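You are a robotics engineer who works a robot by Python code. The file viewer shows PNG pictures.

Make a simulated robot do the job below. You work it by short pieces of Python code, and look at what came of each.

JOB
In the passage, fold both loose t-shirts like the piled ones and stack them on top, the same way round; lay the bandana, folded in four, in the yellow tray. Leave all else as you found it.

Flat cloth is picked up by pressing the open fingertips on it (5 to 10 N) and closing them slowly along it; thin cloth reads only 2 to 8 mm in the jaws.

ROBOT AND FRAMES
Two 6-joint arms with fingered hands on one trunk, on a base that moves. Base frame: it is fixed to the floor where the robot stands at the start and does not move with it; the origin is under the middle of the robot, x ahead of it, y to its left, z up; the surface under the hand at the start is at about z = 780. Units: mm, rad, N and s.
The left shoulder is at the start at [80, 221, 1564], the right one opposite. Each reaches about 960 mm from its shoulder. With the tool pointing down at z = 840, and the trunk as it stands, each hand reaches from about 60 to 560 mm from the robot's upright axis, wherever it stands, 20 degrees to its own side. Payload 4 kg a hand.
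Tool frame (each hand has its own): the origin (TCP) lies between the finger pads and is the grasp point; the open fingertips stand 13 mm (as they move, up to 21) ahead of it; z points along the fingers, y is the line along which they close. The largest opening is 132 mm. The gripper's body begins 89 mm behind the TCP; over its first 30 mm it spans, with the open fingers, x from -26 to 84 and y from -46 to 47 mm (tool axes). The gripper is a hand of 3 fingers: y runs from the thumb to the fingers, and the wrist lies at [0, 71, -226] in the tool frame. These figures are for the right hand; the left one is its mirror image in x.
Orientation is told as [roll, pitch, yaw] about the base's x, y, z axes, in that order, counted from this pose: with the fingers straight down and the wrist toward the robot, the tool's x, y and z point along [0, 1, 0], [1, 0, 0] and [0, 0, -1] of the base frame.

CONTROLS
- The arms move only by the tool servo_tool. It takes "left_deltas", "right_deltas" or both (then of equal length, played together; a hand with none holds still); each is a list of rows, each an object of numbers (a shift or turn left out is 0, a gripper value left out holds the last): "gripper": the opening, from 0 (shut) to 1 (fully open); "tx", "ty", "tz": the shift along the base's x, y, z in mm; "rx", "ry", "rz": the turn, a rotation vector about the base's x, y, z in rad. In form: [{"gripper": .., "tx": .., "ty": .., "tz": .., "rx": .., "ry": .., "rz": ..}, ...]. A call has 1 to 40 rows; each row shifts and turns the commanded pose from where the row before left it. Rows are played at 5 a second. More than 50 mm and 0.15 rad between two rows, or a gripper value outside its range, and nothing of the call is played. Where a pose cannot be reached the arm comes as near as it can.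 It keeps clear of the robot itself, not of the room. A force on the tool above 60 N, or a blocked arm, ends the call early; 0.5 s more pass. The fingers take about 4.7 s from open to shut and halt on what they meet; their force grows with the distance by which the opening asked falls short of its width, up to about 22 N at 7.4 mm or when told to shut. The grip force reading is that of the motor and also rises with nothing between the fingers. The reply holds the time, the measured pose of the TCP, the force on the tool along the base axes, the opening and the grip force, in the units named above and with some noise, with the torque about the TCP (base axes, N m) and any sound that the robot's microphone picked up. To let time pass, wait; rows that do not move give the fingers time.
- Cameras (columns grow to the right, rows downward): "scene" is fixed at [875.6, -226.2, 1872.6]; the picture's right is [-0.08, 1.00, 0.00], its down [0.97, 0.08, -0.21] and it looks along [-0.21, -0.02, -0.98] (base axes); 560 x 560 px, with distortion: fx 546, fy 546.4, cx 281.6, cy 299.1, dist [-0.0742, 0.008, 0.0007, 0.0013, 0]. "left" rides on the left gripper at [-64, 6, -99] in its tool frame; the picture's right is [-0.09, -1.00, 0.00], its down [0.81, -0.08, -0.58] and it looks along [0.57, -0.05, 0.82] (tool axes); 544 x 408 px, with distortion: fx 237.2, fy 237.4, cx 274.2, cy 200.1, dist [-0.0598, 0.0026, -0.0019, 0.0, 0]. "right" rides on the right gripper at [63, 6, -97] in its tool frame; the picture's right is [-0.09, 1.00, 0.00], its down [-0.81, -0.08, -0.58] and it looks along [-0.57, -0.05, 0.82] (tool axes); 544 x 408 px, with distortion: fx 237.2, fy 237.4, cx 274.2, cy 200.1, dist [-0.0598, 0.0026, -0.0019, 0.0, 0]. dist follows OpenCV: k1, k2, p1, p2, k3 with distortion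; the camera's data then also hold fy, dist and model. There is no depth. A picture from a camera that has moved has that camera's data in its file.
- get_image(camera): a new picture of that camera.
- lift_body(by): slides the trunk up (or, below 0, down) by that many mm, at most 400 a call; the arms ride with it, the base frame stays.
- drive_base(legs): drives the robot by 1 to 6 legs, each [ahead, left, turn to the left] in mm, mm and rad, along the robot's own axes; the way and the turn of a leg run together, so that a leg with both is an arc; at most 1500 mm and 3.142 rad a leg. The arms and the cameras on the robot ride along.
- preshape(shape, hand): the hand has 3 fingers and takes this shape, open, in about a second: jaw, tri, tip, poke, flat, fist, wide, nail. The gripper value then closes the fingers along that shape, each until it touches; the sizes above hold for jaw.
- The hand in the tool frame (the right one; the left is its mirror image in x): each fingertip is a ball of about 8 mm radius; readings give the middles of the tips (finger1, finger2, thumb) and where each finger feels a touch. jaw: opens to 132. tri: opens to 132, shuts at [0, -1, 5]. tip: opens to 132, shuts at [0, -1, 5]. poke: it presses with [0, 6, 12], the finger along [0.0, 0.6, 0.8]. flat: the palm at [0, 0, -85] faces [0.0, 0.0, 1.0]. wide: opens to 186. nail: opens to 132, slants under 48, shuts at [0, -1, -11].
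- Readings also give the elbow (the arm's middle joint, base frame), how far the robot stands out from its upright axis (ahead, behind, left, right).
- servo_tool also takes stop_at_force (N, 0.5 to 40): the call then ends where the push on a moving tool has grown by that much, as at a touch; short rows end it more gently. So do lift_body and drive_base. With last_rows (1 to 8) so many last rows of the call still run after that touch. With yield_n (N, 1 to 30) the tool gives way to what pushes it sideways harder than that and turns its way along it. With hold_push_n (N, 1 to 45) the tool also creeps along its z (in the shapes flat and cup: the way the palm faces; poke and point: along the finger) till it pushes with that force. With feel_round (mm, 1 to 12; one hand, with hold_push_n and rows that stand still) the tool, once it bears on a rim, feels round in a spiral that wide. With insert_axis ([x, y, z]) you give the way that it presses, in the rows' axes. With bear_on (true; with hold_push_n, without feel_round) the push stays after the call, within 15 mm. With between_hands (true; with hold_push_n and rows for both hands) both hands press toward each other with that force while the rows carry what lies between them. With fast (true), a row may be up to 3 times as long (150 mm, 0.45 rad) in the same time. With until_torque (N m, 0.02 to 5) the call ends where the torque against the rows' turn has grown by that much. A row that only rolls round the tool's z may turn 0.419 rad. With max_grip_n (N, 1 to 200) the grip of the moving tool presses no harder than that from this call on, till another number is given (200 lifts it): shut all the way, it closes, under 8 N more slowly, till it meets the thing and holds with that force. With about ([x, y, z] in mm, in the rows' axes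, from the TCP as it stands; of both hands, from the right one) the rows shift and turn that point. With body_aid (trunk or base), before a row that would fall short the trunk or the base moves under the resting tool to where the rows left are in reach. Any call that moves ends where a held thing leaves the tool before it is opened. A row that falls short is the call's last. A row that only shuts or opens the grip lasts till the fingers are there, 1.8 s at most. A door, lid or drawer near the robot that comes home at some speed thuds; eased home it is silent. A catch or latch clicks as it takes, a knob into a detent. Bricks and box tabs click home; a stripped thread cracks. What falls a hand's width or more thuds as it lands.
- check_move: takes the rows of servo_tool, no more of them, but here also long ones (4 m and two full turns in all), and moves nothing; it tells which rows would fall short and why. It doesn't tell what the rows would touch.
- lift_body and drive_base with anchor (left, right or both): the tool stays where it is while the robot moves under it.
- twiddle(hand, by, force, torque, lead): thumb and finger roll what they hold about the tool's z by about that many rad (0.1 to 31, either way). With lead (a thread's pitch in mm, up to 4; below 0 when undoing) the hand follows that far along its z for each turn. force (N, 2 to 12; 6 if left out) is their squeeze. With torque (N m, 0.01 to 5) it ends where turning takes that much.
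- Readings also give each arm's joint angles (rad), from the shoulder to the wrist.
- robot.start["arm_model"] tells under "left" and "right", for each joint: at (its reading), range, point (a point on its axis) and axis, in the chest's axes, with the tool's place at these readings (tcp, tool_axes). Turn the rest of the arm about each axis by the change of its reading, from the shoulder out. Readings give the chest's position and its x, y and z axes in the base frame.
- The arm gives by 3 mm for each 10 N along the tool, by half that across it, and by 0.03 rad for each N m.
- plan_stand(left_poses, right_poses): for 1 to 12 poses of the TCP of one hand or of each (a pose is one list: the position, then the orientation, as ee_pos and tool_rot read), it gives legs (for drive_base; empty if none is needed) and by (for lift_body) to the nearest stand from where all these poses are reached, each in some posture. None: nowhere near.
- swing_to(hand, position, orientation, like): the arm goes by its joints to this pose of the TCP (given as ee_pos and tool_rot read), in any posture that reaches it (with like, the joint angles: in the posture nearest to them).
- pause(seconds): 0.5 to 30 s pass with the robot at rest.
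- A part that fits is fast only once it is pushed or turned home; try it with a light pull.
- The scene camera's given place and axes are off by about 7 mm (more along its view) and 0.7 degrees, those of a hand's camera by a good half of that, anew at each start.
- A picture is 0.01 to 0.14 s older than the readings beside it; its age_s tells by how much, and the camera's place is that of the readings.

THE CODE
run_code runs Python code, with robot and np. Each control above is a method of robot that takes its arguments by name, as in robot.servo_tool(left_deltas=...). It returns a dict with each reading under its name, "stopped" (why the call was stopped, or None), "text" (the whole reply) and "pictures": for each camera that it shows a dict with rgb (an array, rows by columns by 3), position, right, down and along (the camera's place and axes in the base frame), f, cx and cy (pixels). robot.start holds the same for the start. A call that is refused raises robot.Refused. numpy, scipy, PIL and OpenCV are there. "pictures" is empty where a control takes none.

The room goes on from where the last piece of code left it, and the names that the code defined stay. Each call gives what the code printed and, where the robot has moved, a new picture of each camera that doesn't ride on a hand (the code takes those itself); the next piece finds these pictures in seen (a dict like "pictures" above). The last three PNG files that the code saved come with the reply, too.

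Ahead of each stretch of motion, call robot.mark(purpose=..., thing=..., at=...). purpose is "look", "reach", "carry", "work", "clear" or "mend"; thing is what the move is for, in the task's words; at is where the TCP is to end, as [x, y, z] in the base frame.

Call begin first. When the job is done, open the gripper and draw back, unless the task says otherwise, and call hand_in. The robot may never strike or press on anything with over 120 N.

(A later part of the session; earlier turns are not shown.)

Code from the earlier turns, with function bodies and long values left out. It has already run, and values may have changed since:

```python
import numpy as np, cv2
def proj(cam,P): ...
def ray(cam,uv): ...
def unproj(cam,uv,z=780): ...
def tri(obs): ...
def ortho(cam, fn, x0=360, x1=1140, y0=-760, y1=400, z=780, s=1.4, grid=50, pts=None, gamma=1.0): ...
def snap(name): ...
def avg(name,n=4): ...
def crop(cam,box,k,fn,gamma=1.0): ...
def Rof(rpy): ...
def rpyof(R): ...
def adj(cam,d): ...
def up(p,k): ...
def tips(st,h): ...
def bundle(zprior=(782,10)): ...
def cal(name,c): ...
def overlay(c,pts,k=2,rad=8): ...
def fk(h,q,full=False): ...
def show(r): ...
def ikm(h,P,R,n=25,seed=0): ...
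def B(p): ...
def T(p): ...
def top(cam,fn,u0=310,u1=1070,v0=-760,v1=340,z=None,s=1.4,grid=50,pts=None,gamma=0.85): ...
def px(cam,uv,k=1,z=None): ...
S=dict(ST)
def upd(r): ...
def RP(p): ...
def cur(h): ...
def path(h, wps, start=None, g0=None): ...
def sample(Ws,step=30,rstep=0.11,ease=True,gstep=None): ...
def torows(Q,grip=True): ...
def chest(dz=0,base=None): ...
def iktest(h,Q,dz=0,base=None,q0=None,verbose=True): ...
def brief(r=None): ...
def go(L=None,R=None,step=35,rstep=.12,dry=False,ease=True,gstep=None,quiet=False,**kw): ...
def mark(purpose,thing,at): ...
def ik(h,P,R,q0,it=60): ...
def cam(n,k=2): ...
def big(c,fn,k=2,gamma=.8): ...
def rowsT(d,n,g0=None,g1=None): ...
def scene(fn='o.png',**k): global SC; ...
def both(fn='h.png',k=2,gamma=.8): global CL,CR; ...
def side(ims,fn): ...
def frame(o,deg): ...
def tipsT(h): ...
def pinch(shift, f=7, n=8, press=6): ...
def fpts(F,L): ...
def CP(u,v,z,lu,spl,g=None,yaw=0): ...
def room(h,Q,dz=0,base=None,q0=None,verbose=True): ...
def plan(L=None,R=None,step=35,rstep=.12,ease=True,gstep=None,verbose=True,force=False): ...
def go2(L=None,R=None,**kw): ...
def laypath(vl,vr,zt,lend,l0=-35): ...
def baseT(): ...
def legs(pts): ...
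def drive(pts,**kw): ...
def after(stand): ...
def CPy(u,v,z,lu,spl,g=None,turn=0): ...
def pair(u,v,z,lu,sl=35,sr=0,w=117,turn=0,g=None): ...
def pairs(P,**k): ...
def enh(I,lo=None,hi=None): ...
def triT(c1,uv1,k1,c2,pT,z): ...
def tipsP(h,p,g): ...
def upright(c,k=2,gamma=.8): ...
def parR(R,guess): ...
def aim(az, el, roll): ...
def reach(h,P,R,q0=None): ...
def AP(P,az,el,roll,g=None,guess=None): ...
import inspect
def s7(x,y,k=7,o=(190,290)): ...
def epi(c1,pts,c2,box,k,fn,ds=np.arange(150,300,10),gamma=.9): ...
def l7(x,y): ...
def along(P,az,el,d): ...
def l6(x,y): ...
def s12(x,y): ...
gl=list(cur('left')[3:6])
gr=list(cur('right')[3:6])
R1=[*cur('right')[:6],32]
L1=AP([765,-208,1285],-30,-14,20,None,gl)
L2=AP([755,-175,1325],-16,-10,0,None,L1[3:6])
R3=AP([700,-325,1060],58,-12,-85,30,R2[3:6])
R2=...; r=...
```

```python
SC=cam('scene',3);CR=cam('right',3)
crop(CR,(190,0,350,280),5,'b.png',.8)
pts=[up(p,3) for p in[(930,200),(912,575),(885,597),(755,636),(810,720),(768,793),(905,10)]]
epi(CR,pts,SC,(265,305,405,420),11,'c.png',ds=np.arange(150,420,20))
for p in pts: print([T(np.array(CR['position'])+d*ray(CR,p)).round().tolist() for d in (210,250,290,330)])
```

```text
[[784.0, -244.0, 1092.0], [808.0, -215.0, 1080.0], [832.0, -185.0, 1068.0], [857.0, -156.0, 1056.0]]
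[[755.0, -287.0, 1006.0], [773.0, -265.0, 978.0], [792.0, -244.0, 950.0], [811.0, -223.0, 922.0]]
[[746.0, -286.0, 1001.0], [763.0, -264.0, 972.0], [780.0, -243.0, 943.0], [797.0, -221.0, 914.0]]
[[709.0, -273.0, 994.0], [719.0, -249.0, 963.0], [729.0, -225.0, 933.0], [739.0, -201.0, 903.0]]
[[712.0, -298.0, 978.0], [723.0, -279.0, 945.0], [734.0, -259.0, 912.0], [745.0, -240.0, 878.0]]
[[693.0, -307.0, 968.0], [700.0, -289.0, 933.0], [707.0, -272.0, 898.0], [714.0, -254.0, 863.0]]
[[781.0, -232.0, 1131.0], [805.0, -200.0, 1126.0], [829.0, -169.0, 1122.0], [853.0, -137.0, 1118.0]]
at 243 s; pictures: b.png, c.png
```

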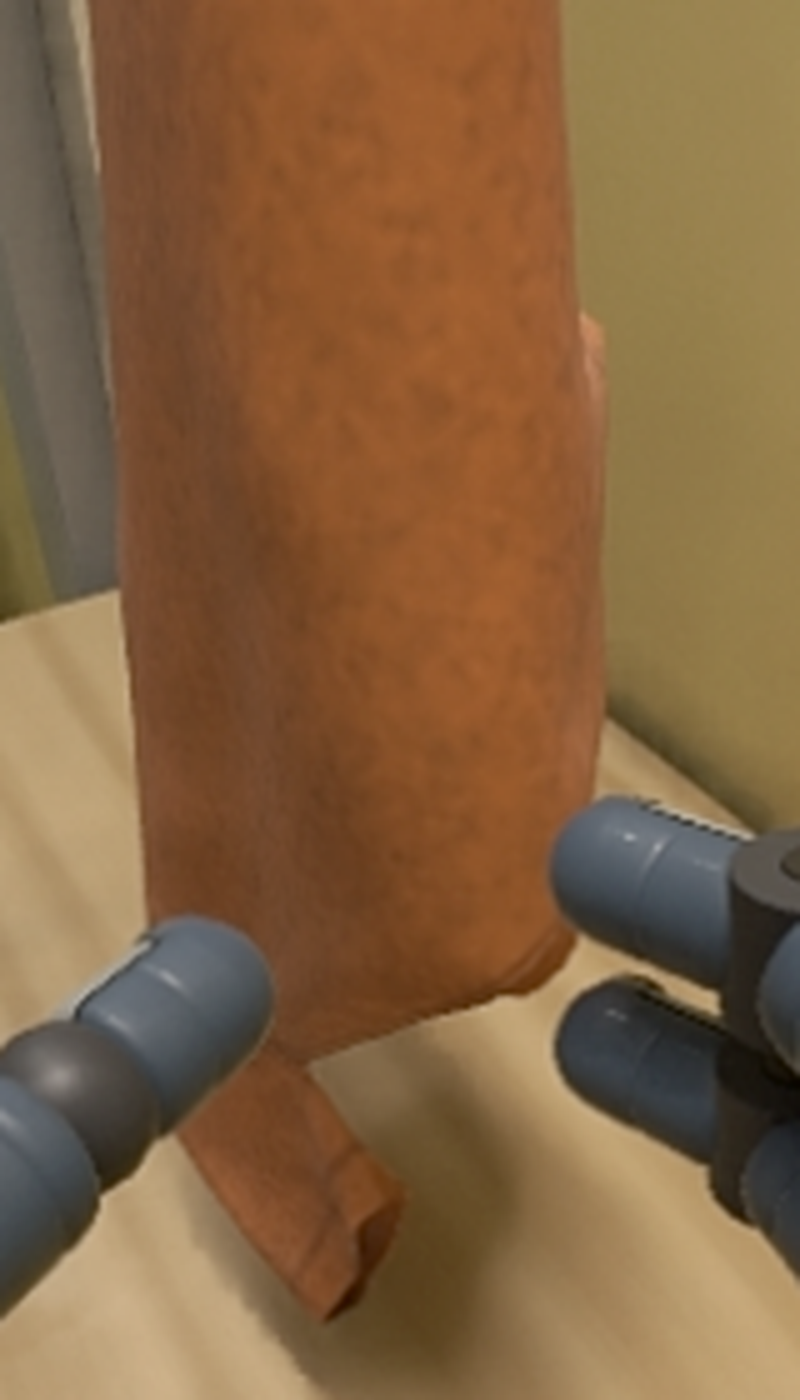

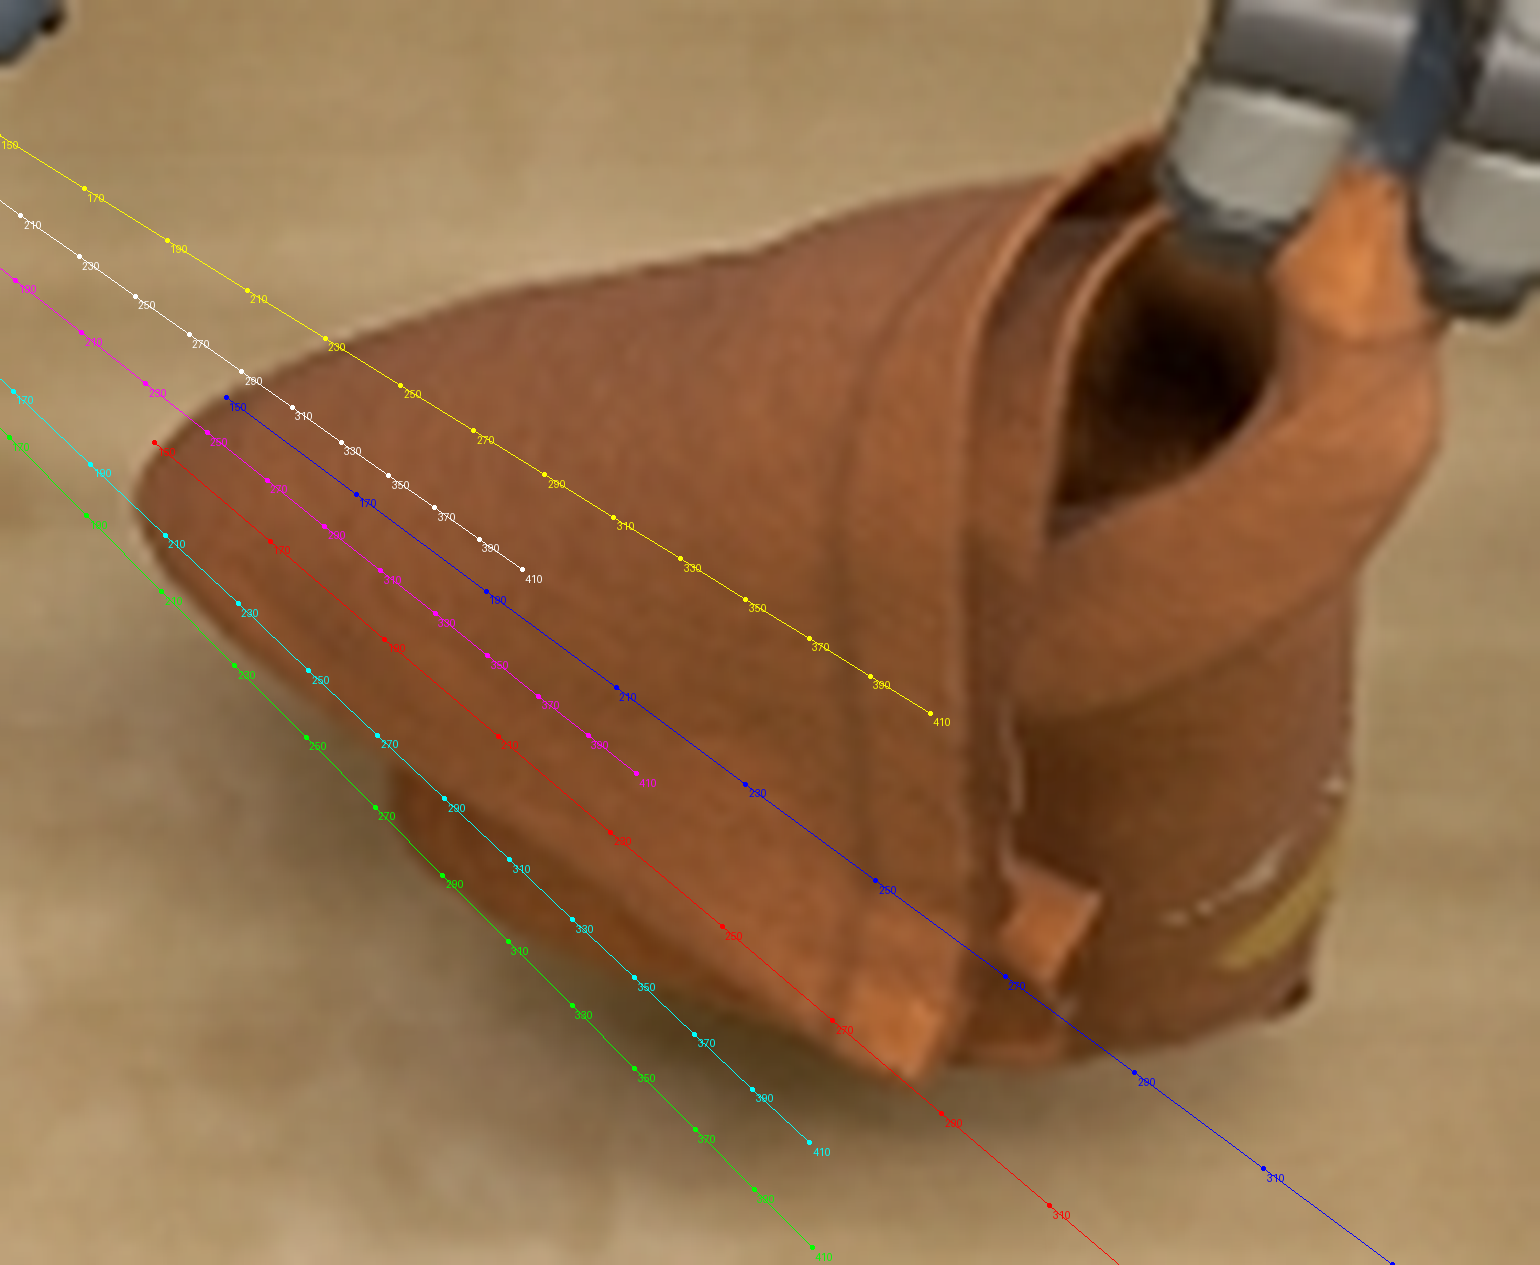

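```python
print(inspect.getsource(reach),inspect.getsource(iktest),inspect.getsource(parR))
gl=list(cur('left')[3:6]);gr=list(cur('right')[3:6])
for (u,v,z) in[(640,-200,1310),(600,-200,1300),(560,-220,1300),(640,-130,1310),(560,-130,1300),(700,-200,1310)]:
    out=[]
    for az in(-90,-100,-110,-120,-130):
        p=AP([u,v,z],az,-10,0,None,[az,-10,70]);out.append(reach('left',B(p[:3]),RP(p)))
    print((u,v,z),out)
```

```text
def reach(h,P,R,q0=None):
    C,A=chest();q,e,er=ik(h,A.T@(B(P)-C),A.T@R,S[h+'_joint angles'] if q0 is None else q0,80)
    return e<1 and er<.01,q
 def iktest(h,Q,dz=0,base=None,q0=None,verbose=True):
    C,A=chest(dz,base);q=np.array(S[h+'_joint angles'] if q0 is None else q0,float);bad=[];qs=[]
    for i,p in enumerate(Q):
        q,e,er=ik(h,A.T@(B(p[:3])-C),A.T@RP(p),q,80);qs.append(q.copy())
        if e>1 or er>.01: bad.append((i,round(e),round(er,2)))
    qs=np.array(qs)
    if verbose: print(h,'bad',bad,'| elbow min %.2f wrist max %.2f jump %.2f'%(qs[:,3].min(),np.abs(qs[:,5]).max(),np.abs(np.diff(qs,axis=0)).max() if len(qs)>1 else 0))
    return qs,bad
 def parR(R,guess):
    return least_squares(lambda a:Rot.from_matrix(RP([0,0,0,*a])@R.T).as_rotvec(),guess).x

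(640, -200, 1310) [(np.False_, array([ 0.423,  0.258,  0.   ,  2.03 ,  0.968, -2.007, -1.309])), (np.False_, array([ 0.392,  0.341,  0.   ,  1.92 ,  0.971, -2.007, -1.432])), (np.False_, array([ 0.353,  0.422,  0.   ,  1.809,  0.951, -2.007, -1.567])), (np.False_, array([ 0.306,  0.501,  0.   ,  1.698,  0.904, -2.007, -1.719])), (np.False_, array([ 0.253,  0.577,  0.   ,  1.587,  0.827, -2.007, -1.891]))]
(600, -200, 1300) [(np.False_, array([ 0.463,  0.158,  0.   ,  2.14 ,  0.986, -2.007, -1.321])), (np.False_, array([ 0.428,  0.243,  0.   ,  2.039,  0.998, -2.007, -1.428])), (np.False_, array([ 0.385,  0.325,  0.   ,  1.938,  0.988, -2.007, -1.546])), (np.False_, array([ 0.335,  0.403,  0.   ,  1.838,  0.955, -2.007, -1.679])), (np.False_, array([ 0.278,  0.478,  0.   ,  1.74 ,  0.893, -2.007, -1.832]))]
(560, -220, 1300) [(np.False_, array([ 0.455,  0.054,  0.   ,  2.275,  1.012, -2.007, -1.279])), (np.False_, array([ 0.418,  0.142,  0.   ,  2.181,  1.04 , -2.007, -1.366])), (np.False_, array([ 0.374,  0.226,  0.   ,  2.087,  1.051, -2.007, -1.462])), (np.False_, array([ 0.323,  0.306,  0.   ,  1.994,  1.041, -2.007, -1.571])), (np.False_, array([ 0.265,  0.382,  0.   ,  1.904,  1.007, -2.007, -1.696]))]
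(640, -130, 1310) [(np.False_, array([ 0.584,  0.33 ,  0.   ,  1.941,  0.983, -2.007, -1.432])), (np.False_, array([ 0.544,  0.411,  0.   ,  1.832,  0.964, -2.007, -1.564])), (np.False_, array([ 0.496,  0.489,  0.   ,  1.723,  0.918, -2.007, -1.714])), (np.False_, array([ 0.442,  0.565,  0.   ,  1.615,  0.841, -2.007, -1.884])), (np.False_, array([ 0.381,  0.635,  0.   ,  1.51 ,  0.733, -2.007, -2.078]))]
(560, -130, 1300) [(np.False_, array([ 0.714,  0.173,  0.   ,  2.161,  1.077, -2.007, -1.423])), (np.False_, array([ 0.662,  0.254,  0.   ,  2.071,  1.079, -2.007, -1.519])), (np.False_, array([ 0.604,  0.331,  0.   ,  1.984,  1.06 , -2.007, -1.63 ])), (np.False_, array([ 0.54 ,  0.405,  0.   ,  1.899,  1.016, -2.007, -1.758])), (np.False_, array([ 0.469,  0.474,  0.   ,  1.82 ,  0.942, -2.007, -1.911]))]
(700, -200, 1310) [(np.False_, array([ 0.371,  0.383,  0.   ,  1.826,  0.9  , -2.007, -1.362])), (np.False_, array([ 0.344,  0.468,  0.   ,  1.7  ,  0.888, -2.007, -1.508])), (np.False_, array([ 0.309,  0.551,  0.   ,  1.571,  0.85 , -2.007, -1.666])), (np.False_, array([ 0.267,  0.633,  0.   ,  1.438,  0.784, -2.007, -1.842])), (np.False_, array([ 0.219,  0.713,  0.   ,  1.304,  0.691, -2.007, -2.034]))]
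at 243 s; pictures: none, as the robot has not moved
```

```python
def tryp(h,P,az,el,roll):
    ok,q=reach(h,P,aim(az,el,roll));return ('%4.2f'%abs(q[5]) if ok else '  - ')
print('left');azs=(-130,-110,-100,-90,-80,-70,-60,40,50,60,70,80,90)
print(' '*24,' '.join('%4d'%a for a in azs))
for P in[(560,-250,1300),(640,-300,1300),(640,-200,1300),(500,-300,1300),(560,-250,1220),(680,0,1300),(600,50,1300)]:
    for el in(-10,10,25):
        print(P,'%4d'%el,' '.join(tryp('left',P,a,el,0) for a in azs))
```

```text
left
                         -130 -110 -100  -90  -80  -70  -60   40   50   60   70   80   90
(560, -250, 1300)  -10   -    -    -    -    -    -    -    -    -    -    -    -    - 
(560, -250, 1300)   10   -    -    -    -  1.90 1.76 1.57   -    -    -    -    -    - 
(560, -250, 1300)   25   -    -    -  1.91 1.76 1.60 1.40 1.98   -    -    -    -    - 
(640, -300, 1300)  -10   -    -    -    -    -  1.92 1.82   -    -    -    -    -    - 
(640, -300, 1300)   10   -    -  1.99 1.87 1.73 1.58 1.40 1.96   -    -    -    -    - 
(640, -300, 1300)   25   -  2.00 1.87 1.73 1.56 1.38 1.16 1.84 1.97   -    -    -    - 
(640, -200, 1300)  -10   -    -    -    -    -    -  1.99   -    -    -    -    -    - 
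(640, -200, 1300)   10   -    -    -    -  1.96 1.84 1.69 1.85 1.98   -    -    -    - 
(640, -200, 1300)   25   -    -    -  1.97 1.83 1.68 1.51 1.70 1.85 1.98   -    -    - 
(500, -300, 1300)  -10   -    -    -    -    -    -    -    -    -    -    -    -    - 
(500, -300, 1300)   10   -    -    -  1.90 1.75 1.55   -    -    -    -    -    -    - 
(500, -300, 1300)   25   -    -  1.90 1.77 1.60 1.39 1.09   -    -    -    -    -    - 
(560, -250, 1220)  -10   -    -    -    -  1.94 1.81 1.64   -    -    -    -    -    - 
(560, -250, 1220)   10   -    -    -  1.92 1.79 1.63 1.43 1.99   -    -    -    -    - 
(560, -250, 1220)   25   -    -  1.98 1.85 1.71 1.54 1.33 1.93   -    -    -    -    - 
(680, 0, 1300)  -10   -    -    -    -    -    -    -  1.77 1.87 1.97   -    -    - 
(680, 0, 1300)   10   -    -    -    -    -    -    -  1.31 1.50 1.67 1.81 1.93   - 
(680, 0, 1300)   25   -    -    -    -    -    -  1.90 1.05 1.28 1.48 1.65 1.81 1.94
(600, 50, 1300)  -10   -    -    -    -    -    -    -    -    -  1.91   -    -    - 
(600, 50, 1300)   10   -    -    -    -    -    -    -  1.09 1.35 1.57 1.74 1.89 2.01
(600, 50, 1300)   25   -    -    -    -    -    -    -  0.81 1.13 1.38 1.58 1.74 1.89
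at 243 s; pictures: none, as the robot has not moved
```

```python
azs=(80,95,110,120,130,140,150,165,180)
print(' '*24,' '.join('%4d'%a for a in azs))
def tryp(h,P,az,el,roll,q0=None):
    ok,q=reach(h,P,aim(az,el,roll),q0);return ('%4.2f'%abs(q[5]) if ok else '  - ')
for P in[(620,-400,1000),(560,-380,1000),(500,-360,1000),(450,-380,1000),(560,-380,930),(480,-380,930)]:
    for el in(-10,-25,-40):
        print(P,'%4d'%el,' '.join(tryp('right',P,a,el,-90) for a in azs))
print('left');azs=(-135,-125,-115,-105,-95,-85)
for P in[(640,-350,1300),(580,-330,1300),(520,-310,1300),(580,-330,1230),(500,-330,1230),(580,-380,1230)]:
    for el in(5,20,35):
        print(P,'%4d'%el,' '.join(tryp('left',P,a,el,0) for a in azs))
```

```text
80   95  110  120  130  140  150  165  180
(620, -400, 1000)  -10   -    -    -    -    -    -    -    -    - 
(620, -400, 1000)  -25   -    -    -    -    -    -    -    -    - 
(620, -400, 1000)  -40   -    -    -    -    -    -    -    -    - 
(560, -380, 1000)  -10   -    -    -    -    -    -    -    -    - 
(560, -380, 1000)  -25   -    -    -    -    -    -    -    -    - 
(560, -380, 1000)  -40   -    -    -    -    -    -    -    -    - 
(500, -360, 1000)  -10   -    -    -    -    -    -    -    -    - 
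(500, -360, 1000)  -25   -    -    -    -    -    -    -    -    - 
(500, -360, 1000)  -40   -    -    -    -    -    -    -    -    - 
(450, -380, 1000)  -10   -    -    -    -    -    -    -    -    - 
(450, -380, 1000)  -25   -    -    -    -    -    -    -    -    - 
(450, -380, 1000)  -40   -    -    -    -    -    -    -    -    - 
(560, -380, 930)  -10   -  1.97   -    -    -    -    -    -    - 
(560, -380, 930)  -25   -    -    -    -    -    -    -    -    - 
(560, -380, 930)  -40 2.00   -    -    -    -    -    -    -  1.91
(480, -380, 930)  -10   -    -    -    -    -    -    -    -    - 
(480, -380, 930)  -25   -    -    -    -    -    -    -    -    - 
(480, -380, 930)  -40 2.00   -    -    -    -    -    -    -    - 
left
(640, -350, 1300)    5   -    -    -  1.99 1.88 1.76
(640, -350, 1300)   20   -    -  1.99 1.86 1.72 1.57
(640, -350, 1300)   35   -    -  1.91 1.76 1.60 1.42
(580, -330, 1300)    5   -    -    -    -  1.93 1.80
(580, -330, 1300)   20   -    -    -  1.91 1.78 1.62
(580, -330, 1300)   35   -    -  1.95 1.80 1.65 1.47
(520, -310, 1300)    5   -    -    -    -  1.98 1.85
(520, -310, 1300)   20   -    -    -  1.97 1.84 1.69
(520, -310, 1300)   35   -    -  1.99 1.86 1.72 1.55
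(580, -330, 1230)    5   -    -    -  1.94 1.82 1.68
(580, -330, 1230)   20   -    -  1.98 1.85 1.71 1.55
(580, -330, 1230)   35   -    -  1.93 1.79 1.63 1.45
(500, -330, 1230)    5   -    -    -  1.94 1.80 1.64
(500, -330, 1230)   20   -    -  1.98 1.85 1.70 1.53
(500, -330, 1230)   35   -    -  1.92 1.78 1.62 1.44
(580, -380, 1230)    5   -    -  1.95 1.83 1.70 1.55
(580, -380, 1230)   20   -  1.99 1.87 1.73 1.57 1.39
(580, -380, 1230)   35   -  1.95 1.81 1.65 1.48 1.28
at 243 s; pictures: none, as the robot has not moved
```

```python
azs=(-115,-105,-95,-85,-75,-65,-55)
print(' '*30,' '.join('%4d'%a for a in azs))
def tryp(h,P,az,el,roll,q0=None):
    ok,q=reach(h,P,aim(az,el,roll),q0);return ('%4.2f'%abs(q[5]) if ok else '  - ')
for P in[(720,-190,1325),(680,-200,1325)]:
    for roll in(-45,-70,-90):
        for el in(-10,5):
            print(P,'%4d %4d'%(roll,el),' '.join(tryp('left',P,a,el,roll) for a in azs))
azs=(40,50,60,70,80,90,100,110)
print(' '*30,' '.join('%4d'%a for a in azs))
for P in[(680,-240,1020),(640,-250,1020)]:
    for roll in(-90,90):
        for el in(-15,0,15):
            print(P,'%4d %4d'%(roll,el),' '.join(tryp('right',P,a,el,roll) for a in azs))
print(S['left_joint angles'],S['right_joint angles'])
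```

```text
-115 -105  -95  -85  -75  -65  -55
(720, -190, 1325)  -45  -10 1.95 1.87 1.79 1.71 1.63 1.54 1.46
(720, -190, 1325)  -45    5 1.89 1.78 1.67 1.55 1.43 1.30 1.15
(720, -190, 1325)  -70  -10 1.75 1.65 1.54 1.44 1.32 1.21 1.10
(720, -190, 1325)  -70    5 1.68 1.56 1.43 1.29 1.13 0.97 0.79
(720, -190, 1325)  -90  -10 1.64 1.52 1.40 1.26 1.13 0.98 0.82
(720, -190, 1325)  -90    5 1.57 1.43 1.29 1.13 0.96 0.76 0.54
(680, -200, 1325)  -45  -10 1.98 1.90 1.82 1.73 1.65 1.55 1.46
(680, -200, 1325)  -45    5 1.90 1.80 1.69 1.57 1.44 1.30 1.14
(680, -200, 1325)  -70  -10 1.77 1.67 1.56 1.45 1.34 1.21 1.08
(680, -200, 1325)  -70    5 1.69 1.57 1.44 1.30 1.14 0.96 0.76
(680, -200, 1325)  -90  -10 1.65 1.53 1.41 1.28 1.13 0.97 0.80
(680, -200, 1325)  -90    5 1.58 1.44 1.30 1.14 0.97 0.76 0.52
                                 40   50   60   70   80   90  100  110
(680, -240, 1020)  -90  -15 1.03 1.28 1.50 1.69 1.84 1.96   -    - 
(680, -240, 1020)  -90    0 1.11 1.35 1.56 1.73 1.86   -    -    - 
(680, -240, 1020)  -90   15 1.33 1.53 1.72   -    -    -    -    - 
(680, -240, 1020)   90  -15 0.83 0.53 0.23 0.11 0.36 0.60 0.82 1.00
(680, -240, 1020)   90    0 0.93 0.69 0.50 0.48   -    -    -  1.16
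(680, -240, 1020)   90   15 1.20 1.02 0.92 0.90   -    -    -    - 
(640, -250, 1020)  -90  -15 1.01 1.28 1.51 1.70 1.87 2.00   -    - 
(640, -250, 1020)  -90    0 1.10 1.34 1.56 1.75 1.90 1.99   -    - 
(640, -250, 1020)  -90   15 1.31 1.51 1.70 1.85   -    -    -    - 
(640, -250, 1020)   90  -15 0.92 0.61 0.29 0.11 0.35 0.60 0.82 1.01
(640, -250, 1020)   90    0 1.01 0.75 0.53 0.48   -    -    -  1.15
(640, -250, 1020)   90   15 1.25 1.06 0.92 0.89   -    -    -    - 
[-0.077, -0.056, 0.0, 2.447, 0.131, -1.696, -0.145] [0.03, -0.005, 0.0, 1.403, 1.323, -1.705, -0.138]
at 243 s; pictures: none, as the robot has not moved
```

```python
gl=list(cur('left')[3:6])
La=AP([750,-168,1328],-38,-8,-32,None,gl);Lb=AP([742,-165,1330],-60,-6,-62,None,La[3:6])
print(np.round(La[3:6]),np.round(Lb[3:6]))
mark('work','orange t-shirt',Lb)
r=go2([La,Lb],None,rstep=.09)
robot.pause(seconds=2)
SC=cam('scene',1);CR=cam('right',1)
big(CR,'b.png',3)
crop(SC,(250,240,450,440),7,'c.png',.9)
```

```text
[-70. -65.  50.] [-122.  -42.   73.]
left [ 741.7 -165.3 1330.  -122.   -41.7   72.9] F [4.9, -1.0, -0.2] gap 6.5 grip 22.0
right [ 699.6 -325.4 1060.4  -27.2  -41.3  -65.9] F [-2.0, 0.3, 1.8] gap 30.9 grip 0.0
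t 248.7 stopped None chest z 1586.0 base [224.1, -300.9, 0.09]
  > left joints allow a turn about the tool's z of: [0.873, -1.047]
  > stops so far: 1
at 251 s; pictures: scene, b.png, c.png
```

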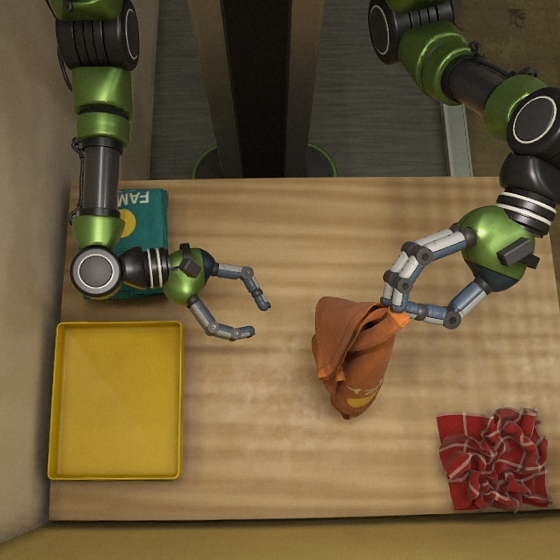

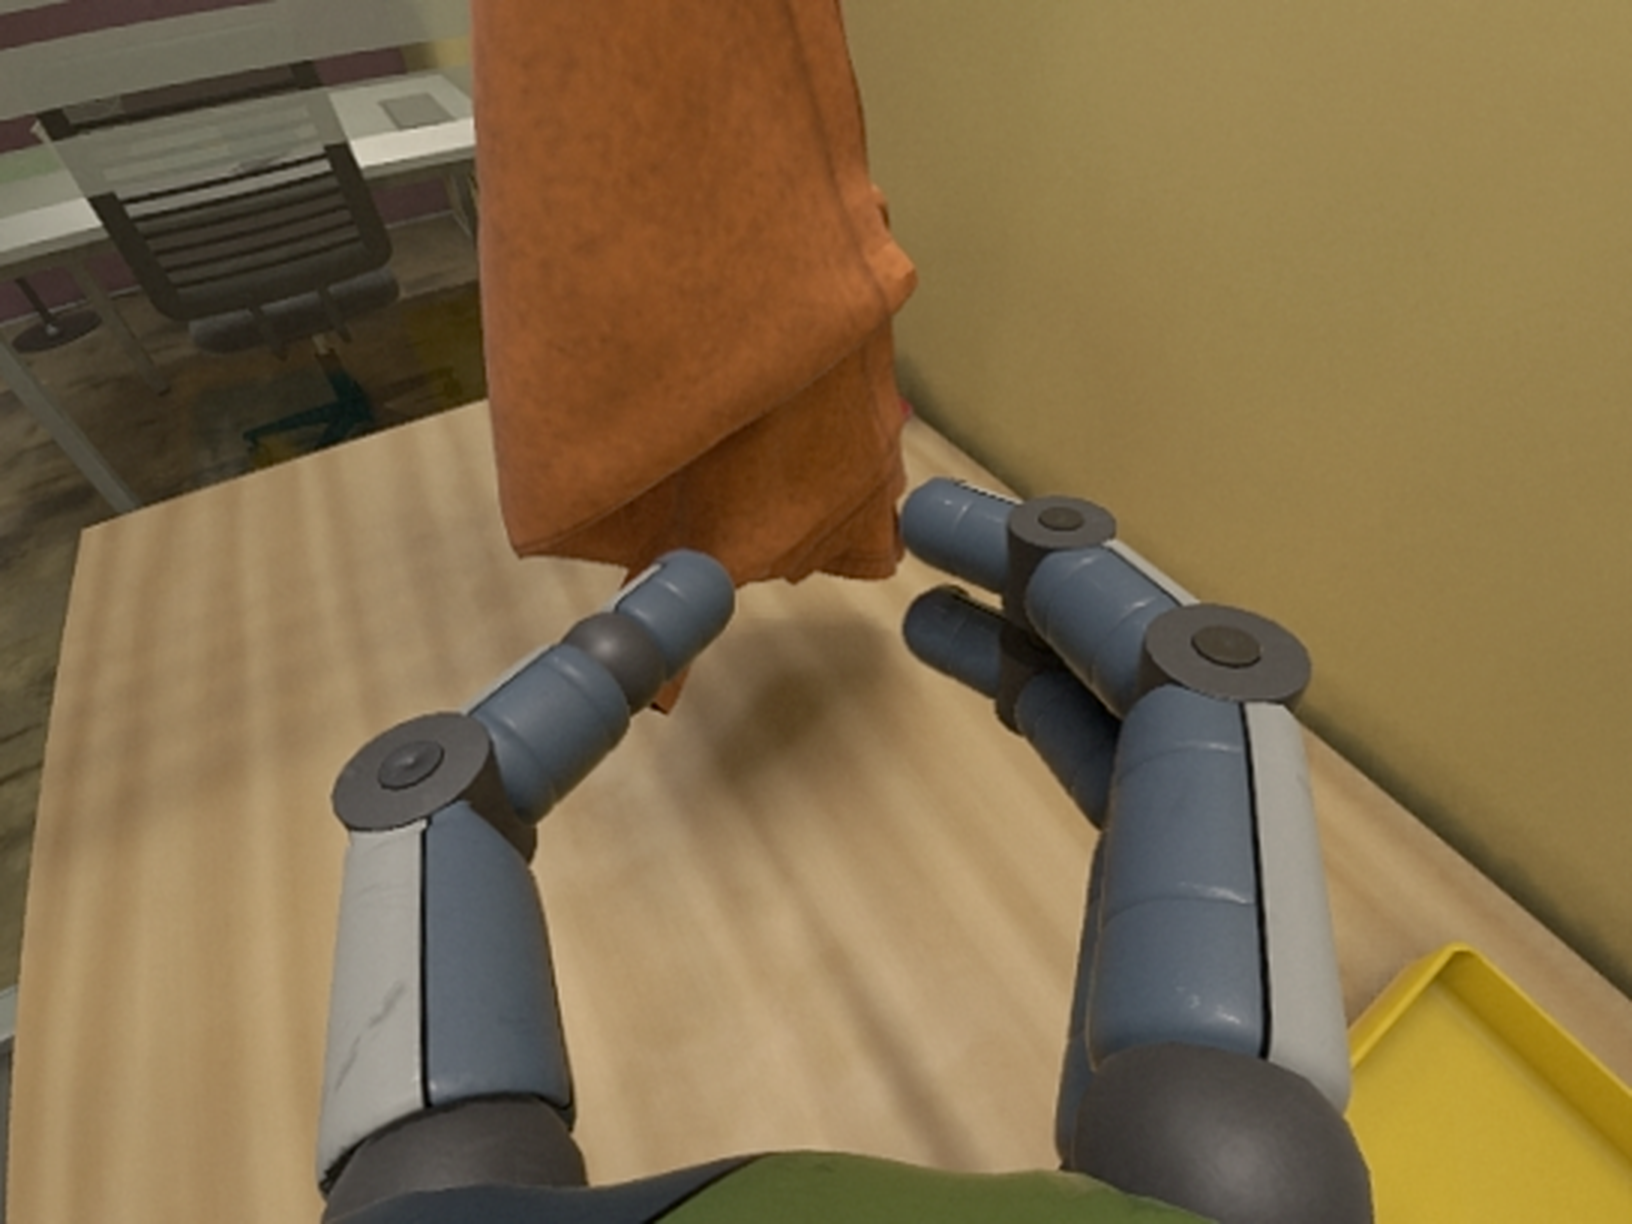

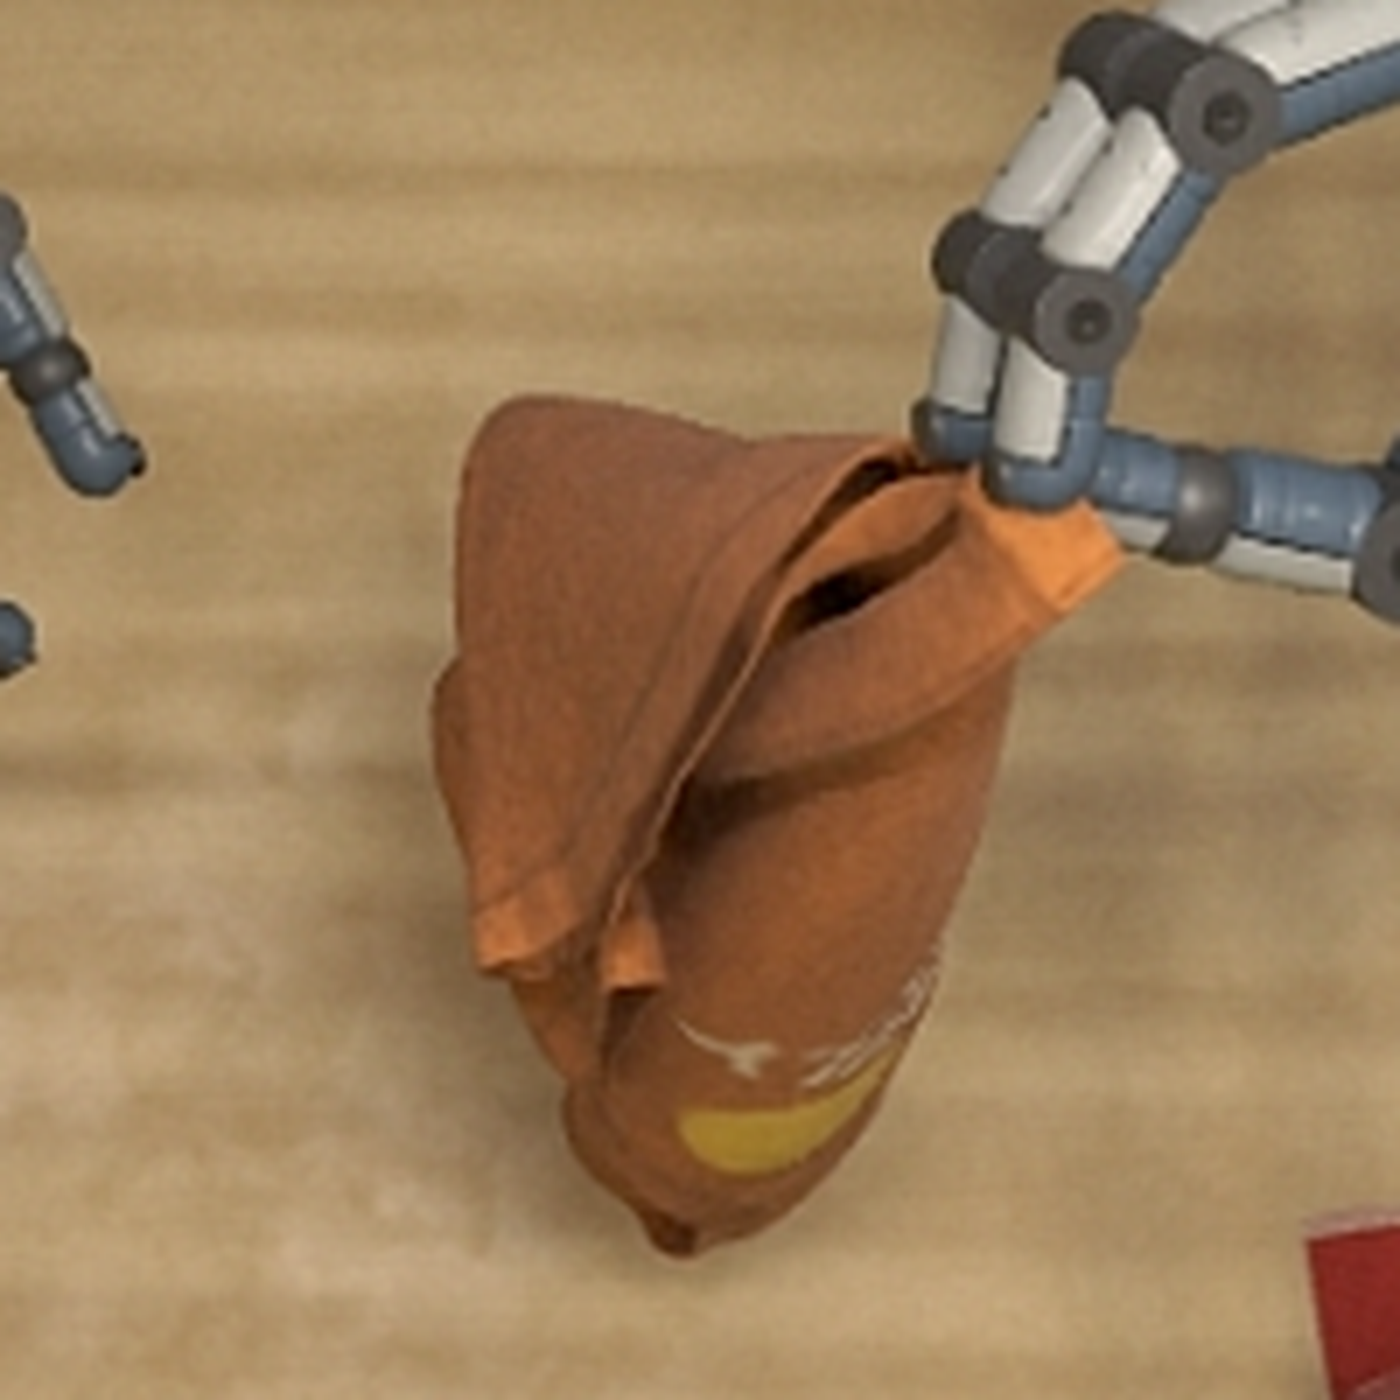

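```python
SC=cam('scene',2);CR=cam('right',2)
o=(250,240)
for nm,a,s in[('Bout',(914,277),(487,965)),('lobe',(522,553),(500,410)),('Bin',(875,187),(660,980))]:
    P,e=tri([(CR,up(a,3)),(SC,s7(*s,o=o))]);print(nm,T(P).round(1),np.round(e,1),np.linalg.norm(T(P)-cur('left')[:3]).round())
gl=list(cur('left')[3:6]);gr=list(cur('right')[3:6])
for azf,el,roll in[(-135,0,-65),(-140,5,-75),(-150,5,-80)]:
    La=AP([715,-168,1330],(azf-60)/2,(el-6)/2,(roll-62)/2,None,gl);Lb=AP([690,-170,1330],azf,el,roll,None,La[3:6])
    print(np.round(La[3:6]),np.round(Lb[3:6]))
    Ra=AP([680,-338,1078],68,-13,-88,32,gr);Rb=AP([655,-335,1095],78,-14,-90,34,Ra[3:6])
    plan([La,Lb],[Ra,Rb])
```

```text
Bout [ 790.9 -229.6 1065.1] [0.9 0.9] 277.0
lobe [ 658.7 -217.5 1008.2] [0.8 0.8] 336.0
Bin [ 797.1 -196.2 1081.1] [2.5 2.5] 257.0
[-161.   11.   86.] [-200.   64.   64.]
22 rows right hand would fall short: row 17, 21 (row 17: joint 5 at its end (1 is at the shoulder); short by 4.0 mm and 0.017 rad; the last pose is in reach with the trunk moved by -400.0 mm; with body_aid the robot looks for a place from which the rows are in reach)
left OK bad [(22, 2, np.float64(0.01))] elbow v -90..-42 u 297..481 z>1208 | wrist v -5..65 u 578..804 z>1360 | cam v>-94 | j3>1.43 j5<2.01 j6<2.52
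right OK bad [(16, 5, np.float64(0.02)), (17, 9, np.float64(0.04)), (18, 12, np.float64(0.05)), (19, 16, np.float64(0.07)), (20, 20, np.float64(0.08)), (21, 23, np.float64(0.1)), (22, 24, np.float64(0.1))] elbow v -544..-540 u 312..341 z>1209 | wrist v -568..-549 u 643..679 z>1114 | cam v>-414 | j3>1.40 j5<2.01 j6<0.13
[-169.   16.   88.] [-215.   73.   61.]
25 rows right hand would fall short: row 19, 21, 23 (row 19: joint 5 at its end (1 is at the shoulder); short by 3.0 mm and 0.017 rad; the last pose is in reach with the trunk moved by -400.0 mm; with body_aid the robot looks for a place from which the rows are in reach)
left OK bad [] elbow v -90..-43 u 297..488 z>1208 | wrist v -5..67 u 578..820 z>1329 | cam v>-94 | j3>1.30 j5<2.01 j6<2.65
right OK bad [(18, 4, np.float64(0.02)), (19, 7, np.float64(0.03)), (20, 11, np.float64(0.05)), (21, 14, np.float64(0.06)), (22, 17, np.float64(0.07)), (23, 21, np.float64(0.09)), (24, 23, np.float64(0.1)), (25, 24, np.float64(0.1))] elbow v -544..-540 u 312..341 z>1209 | wrist v -568..-549 u 643..679 z>1114 | cam v>-414 | j3>1.40 j5<2.01 j6<0.13
[-176.   23.   86.] [-230.   82.   47.]
28 rows left hand would fall short: row 26 (row 26: joint 5 at its end (1 is at the shoulder); short by 2.0 mm and 0.07 rad; the last pose is in reach with the trunk moved by -200.0 mm; with body_aid the robot looks for a place from which the rows are in reach)
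left OK bad [(25, 1, np.float64(0.0)), (26, 11, np.float64(0.05)), (27, 19, np.float64(0.08)), (28, 23, np.float64(0.1))] elbow v -90..-42 u 297..513 z>1208 | wrist v -5..67 u 578..851 z>1323 | cam v>-106 | j3>1.15 j5<2.01 j6<2.76
right OK bad [(20, 3, np.float64(0.01)), (21, 6, np.float64(0.03)), (22, 9, np.float64(0.04)), (23, 12, np.float64(0.05)), (24, 15, np.float64(0.06)), (25, 18, np.float64(0.08)), (26, 21, np.float64(0.09)), (27, 23, np.float64(0.1)), (28, 24, np.float64(0.1))] elbow v -544..-540 u 312..341 z>1209 | wrist v -568..-549 u 643..679 z>1114 | cam v>-414 | j3>1.40 j5<2.01 j6<0.13
at 251 s; pictures: scene
```

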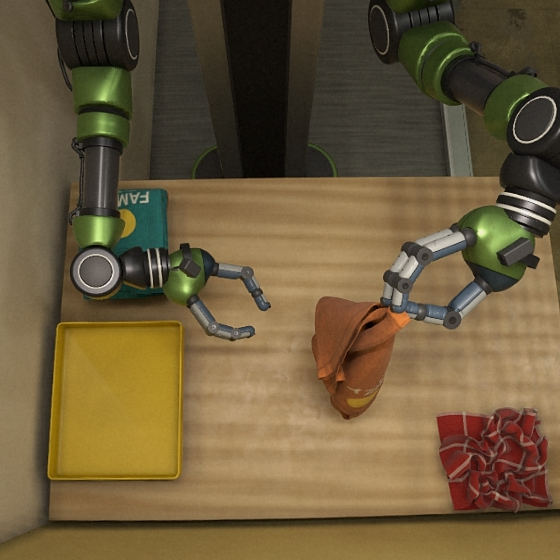

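```python
La=AP([716,-150,1330],-98,1,-67,None,gl);Lb=AP([690,-135,1330],-135,8,-73,None,La[3:6])
Ra=AP([672,-312,1078],66,-13,-88,40,gr);Rb=AP([640,-285,1092],74,-13,-90,50,Ra[3:6])
if plan([La,Lb],[Ra,Rb]):
    mark('reach','orange t-shirt hem corner',[655,-195,1072])
    r=go2([La,Lb],[Ra,Rb],rstep=.11)
    robot.pause(seconds=2)
    SC=cam('scene',1);CR=cam('right',1)
    big(CR,'b.png',3)
    crop(SC,(270,190,470,390),7,'c.png',.9)
```

```text
24 rows every row is in reach
left OK bad [] elbow v -90..-31 u 297..477 z>1208 | wrist v -5..91 u 578..802 z>1319 | cam v>-94 | j3>1.30 j5<2.01 j6<2.60
right OK bad [] elbow v -540..-537 u 310..312 z>1209 | wrist v -549..-516 u 643..648 z>1114 | cam v>-393 | j3>1.40 j5<1.92 j6<0.13
left [ 690.3 -134.5 1329.4 -207.8   68.9   69.5] F [3.5, 3.1, -2.0] gap 6.1 grip 21.8
right [ 640.8 -284.1 1091.7  -16.2  -21.7  -74. ] F [-1.7, -0.6, 1.2] gap 48.6 grip 0.1
t 256.7 stopped None chest z 1586.0 base [224.1, -300.9, 0.09]
  > left joints allow a turn about the tool's z of: [0.524, 0.0]
  > right joints allow a turn about the tool's z of: [2.967, -2.967]
  > stops so far: 1
at 259 s; pictures: scene, b.png, c.png
```

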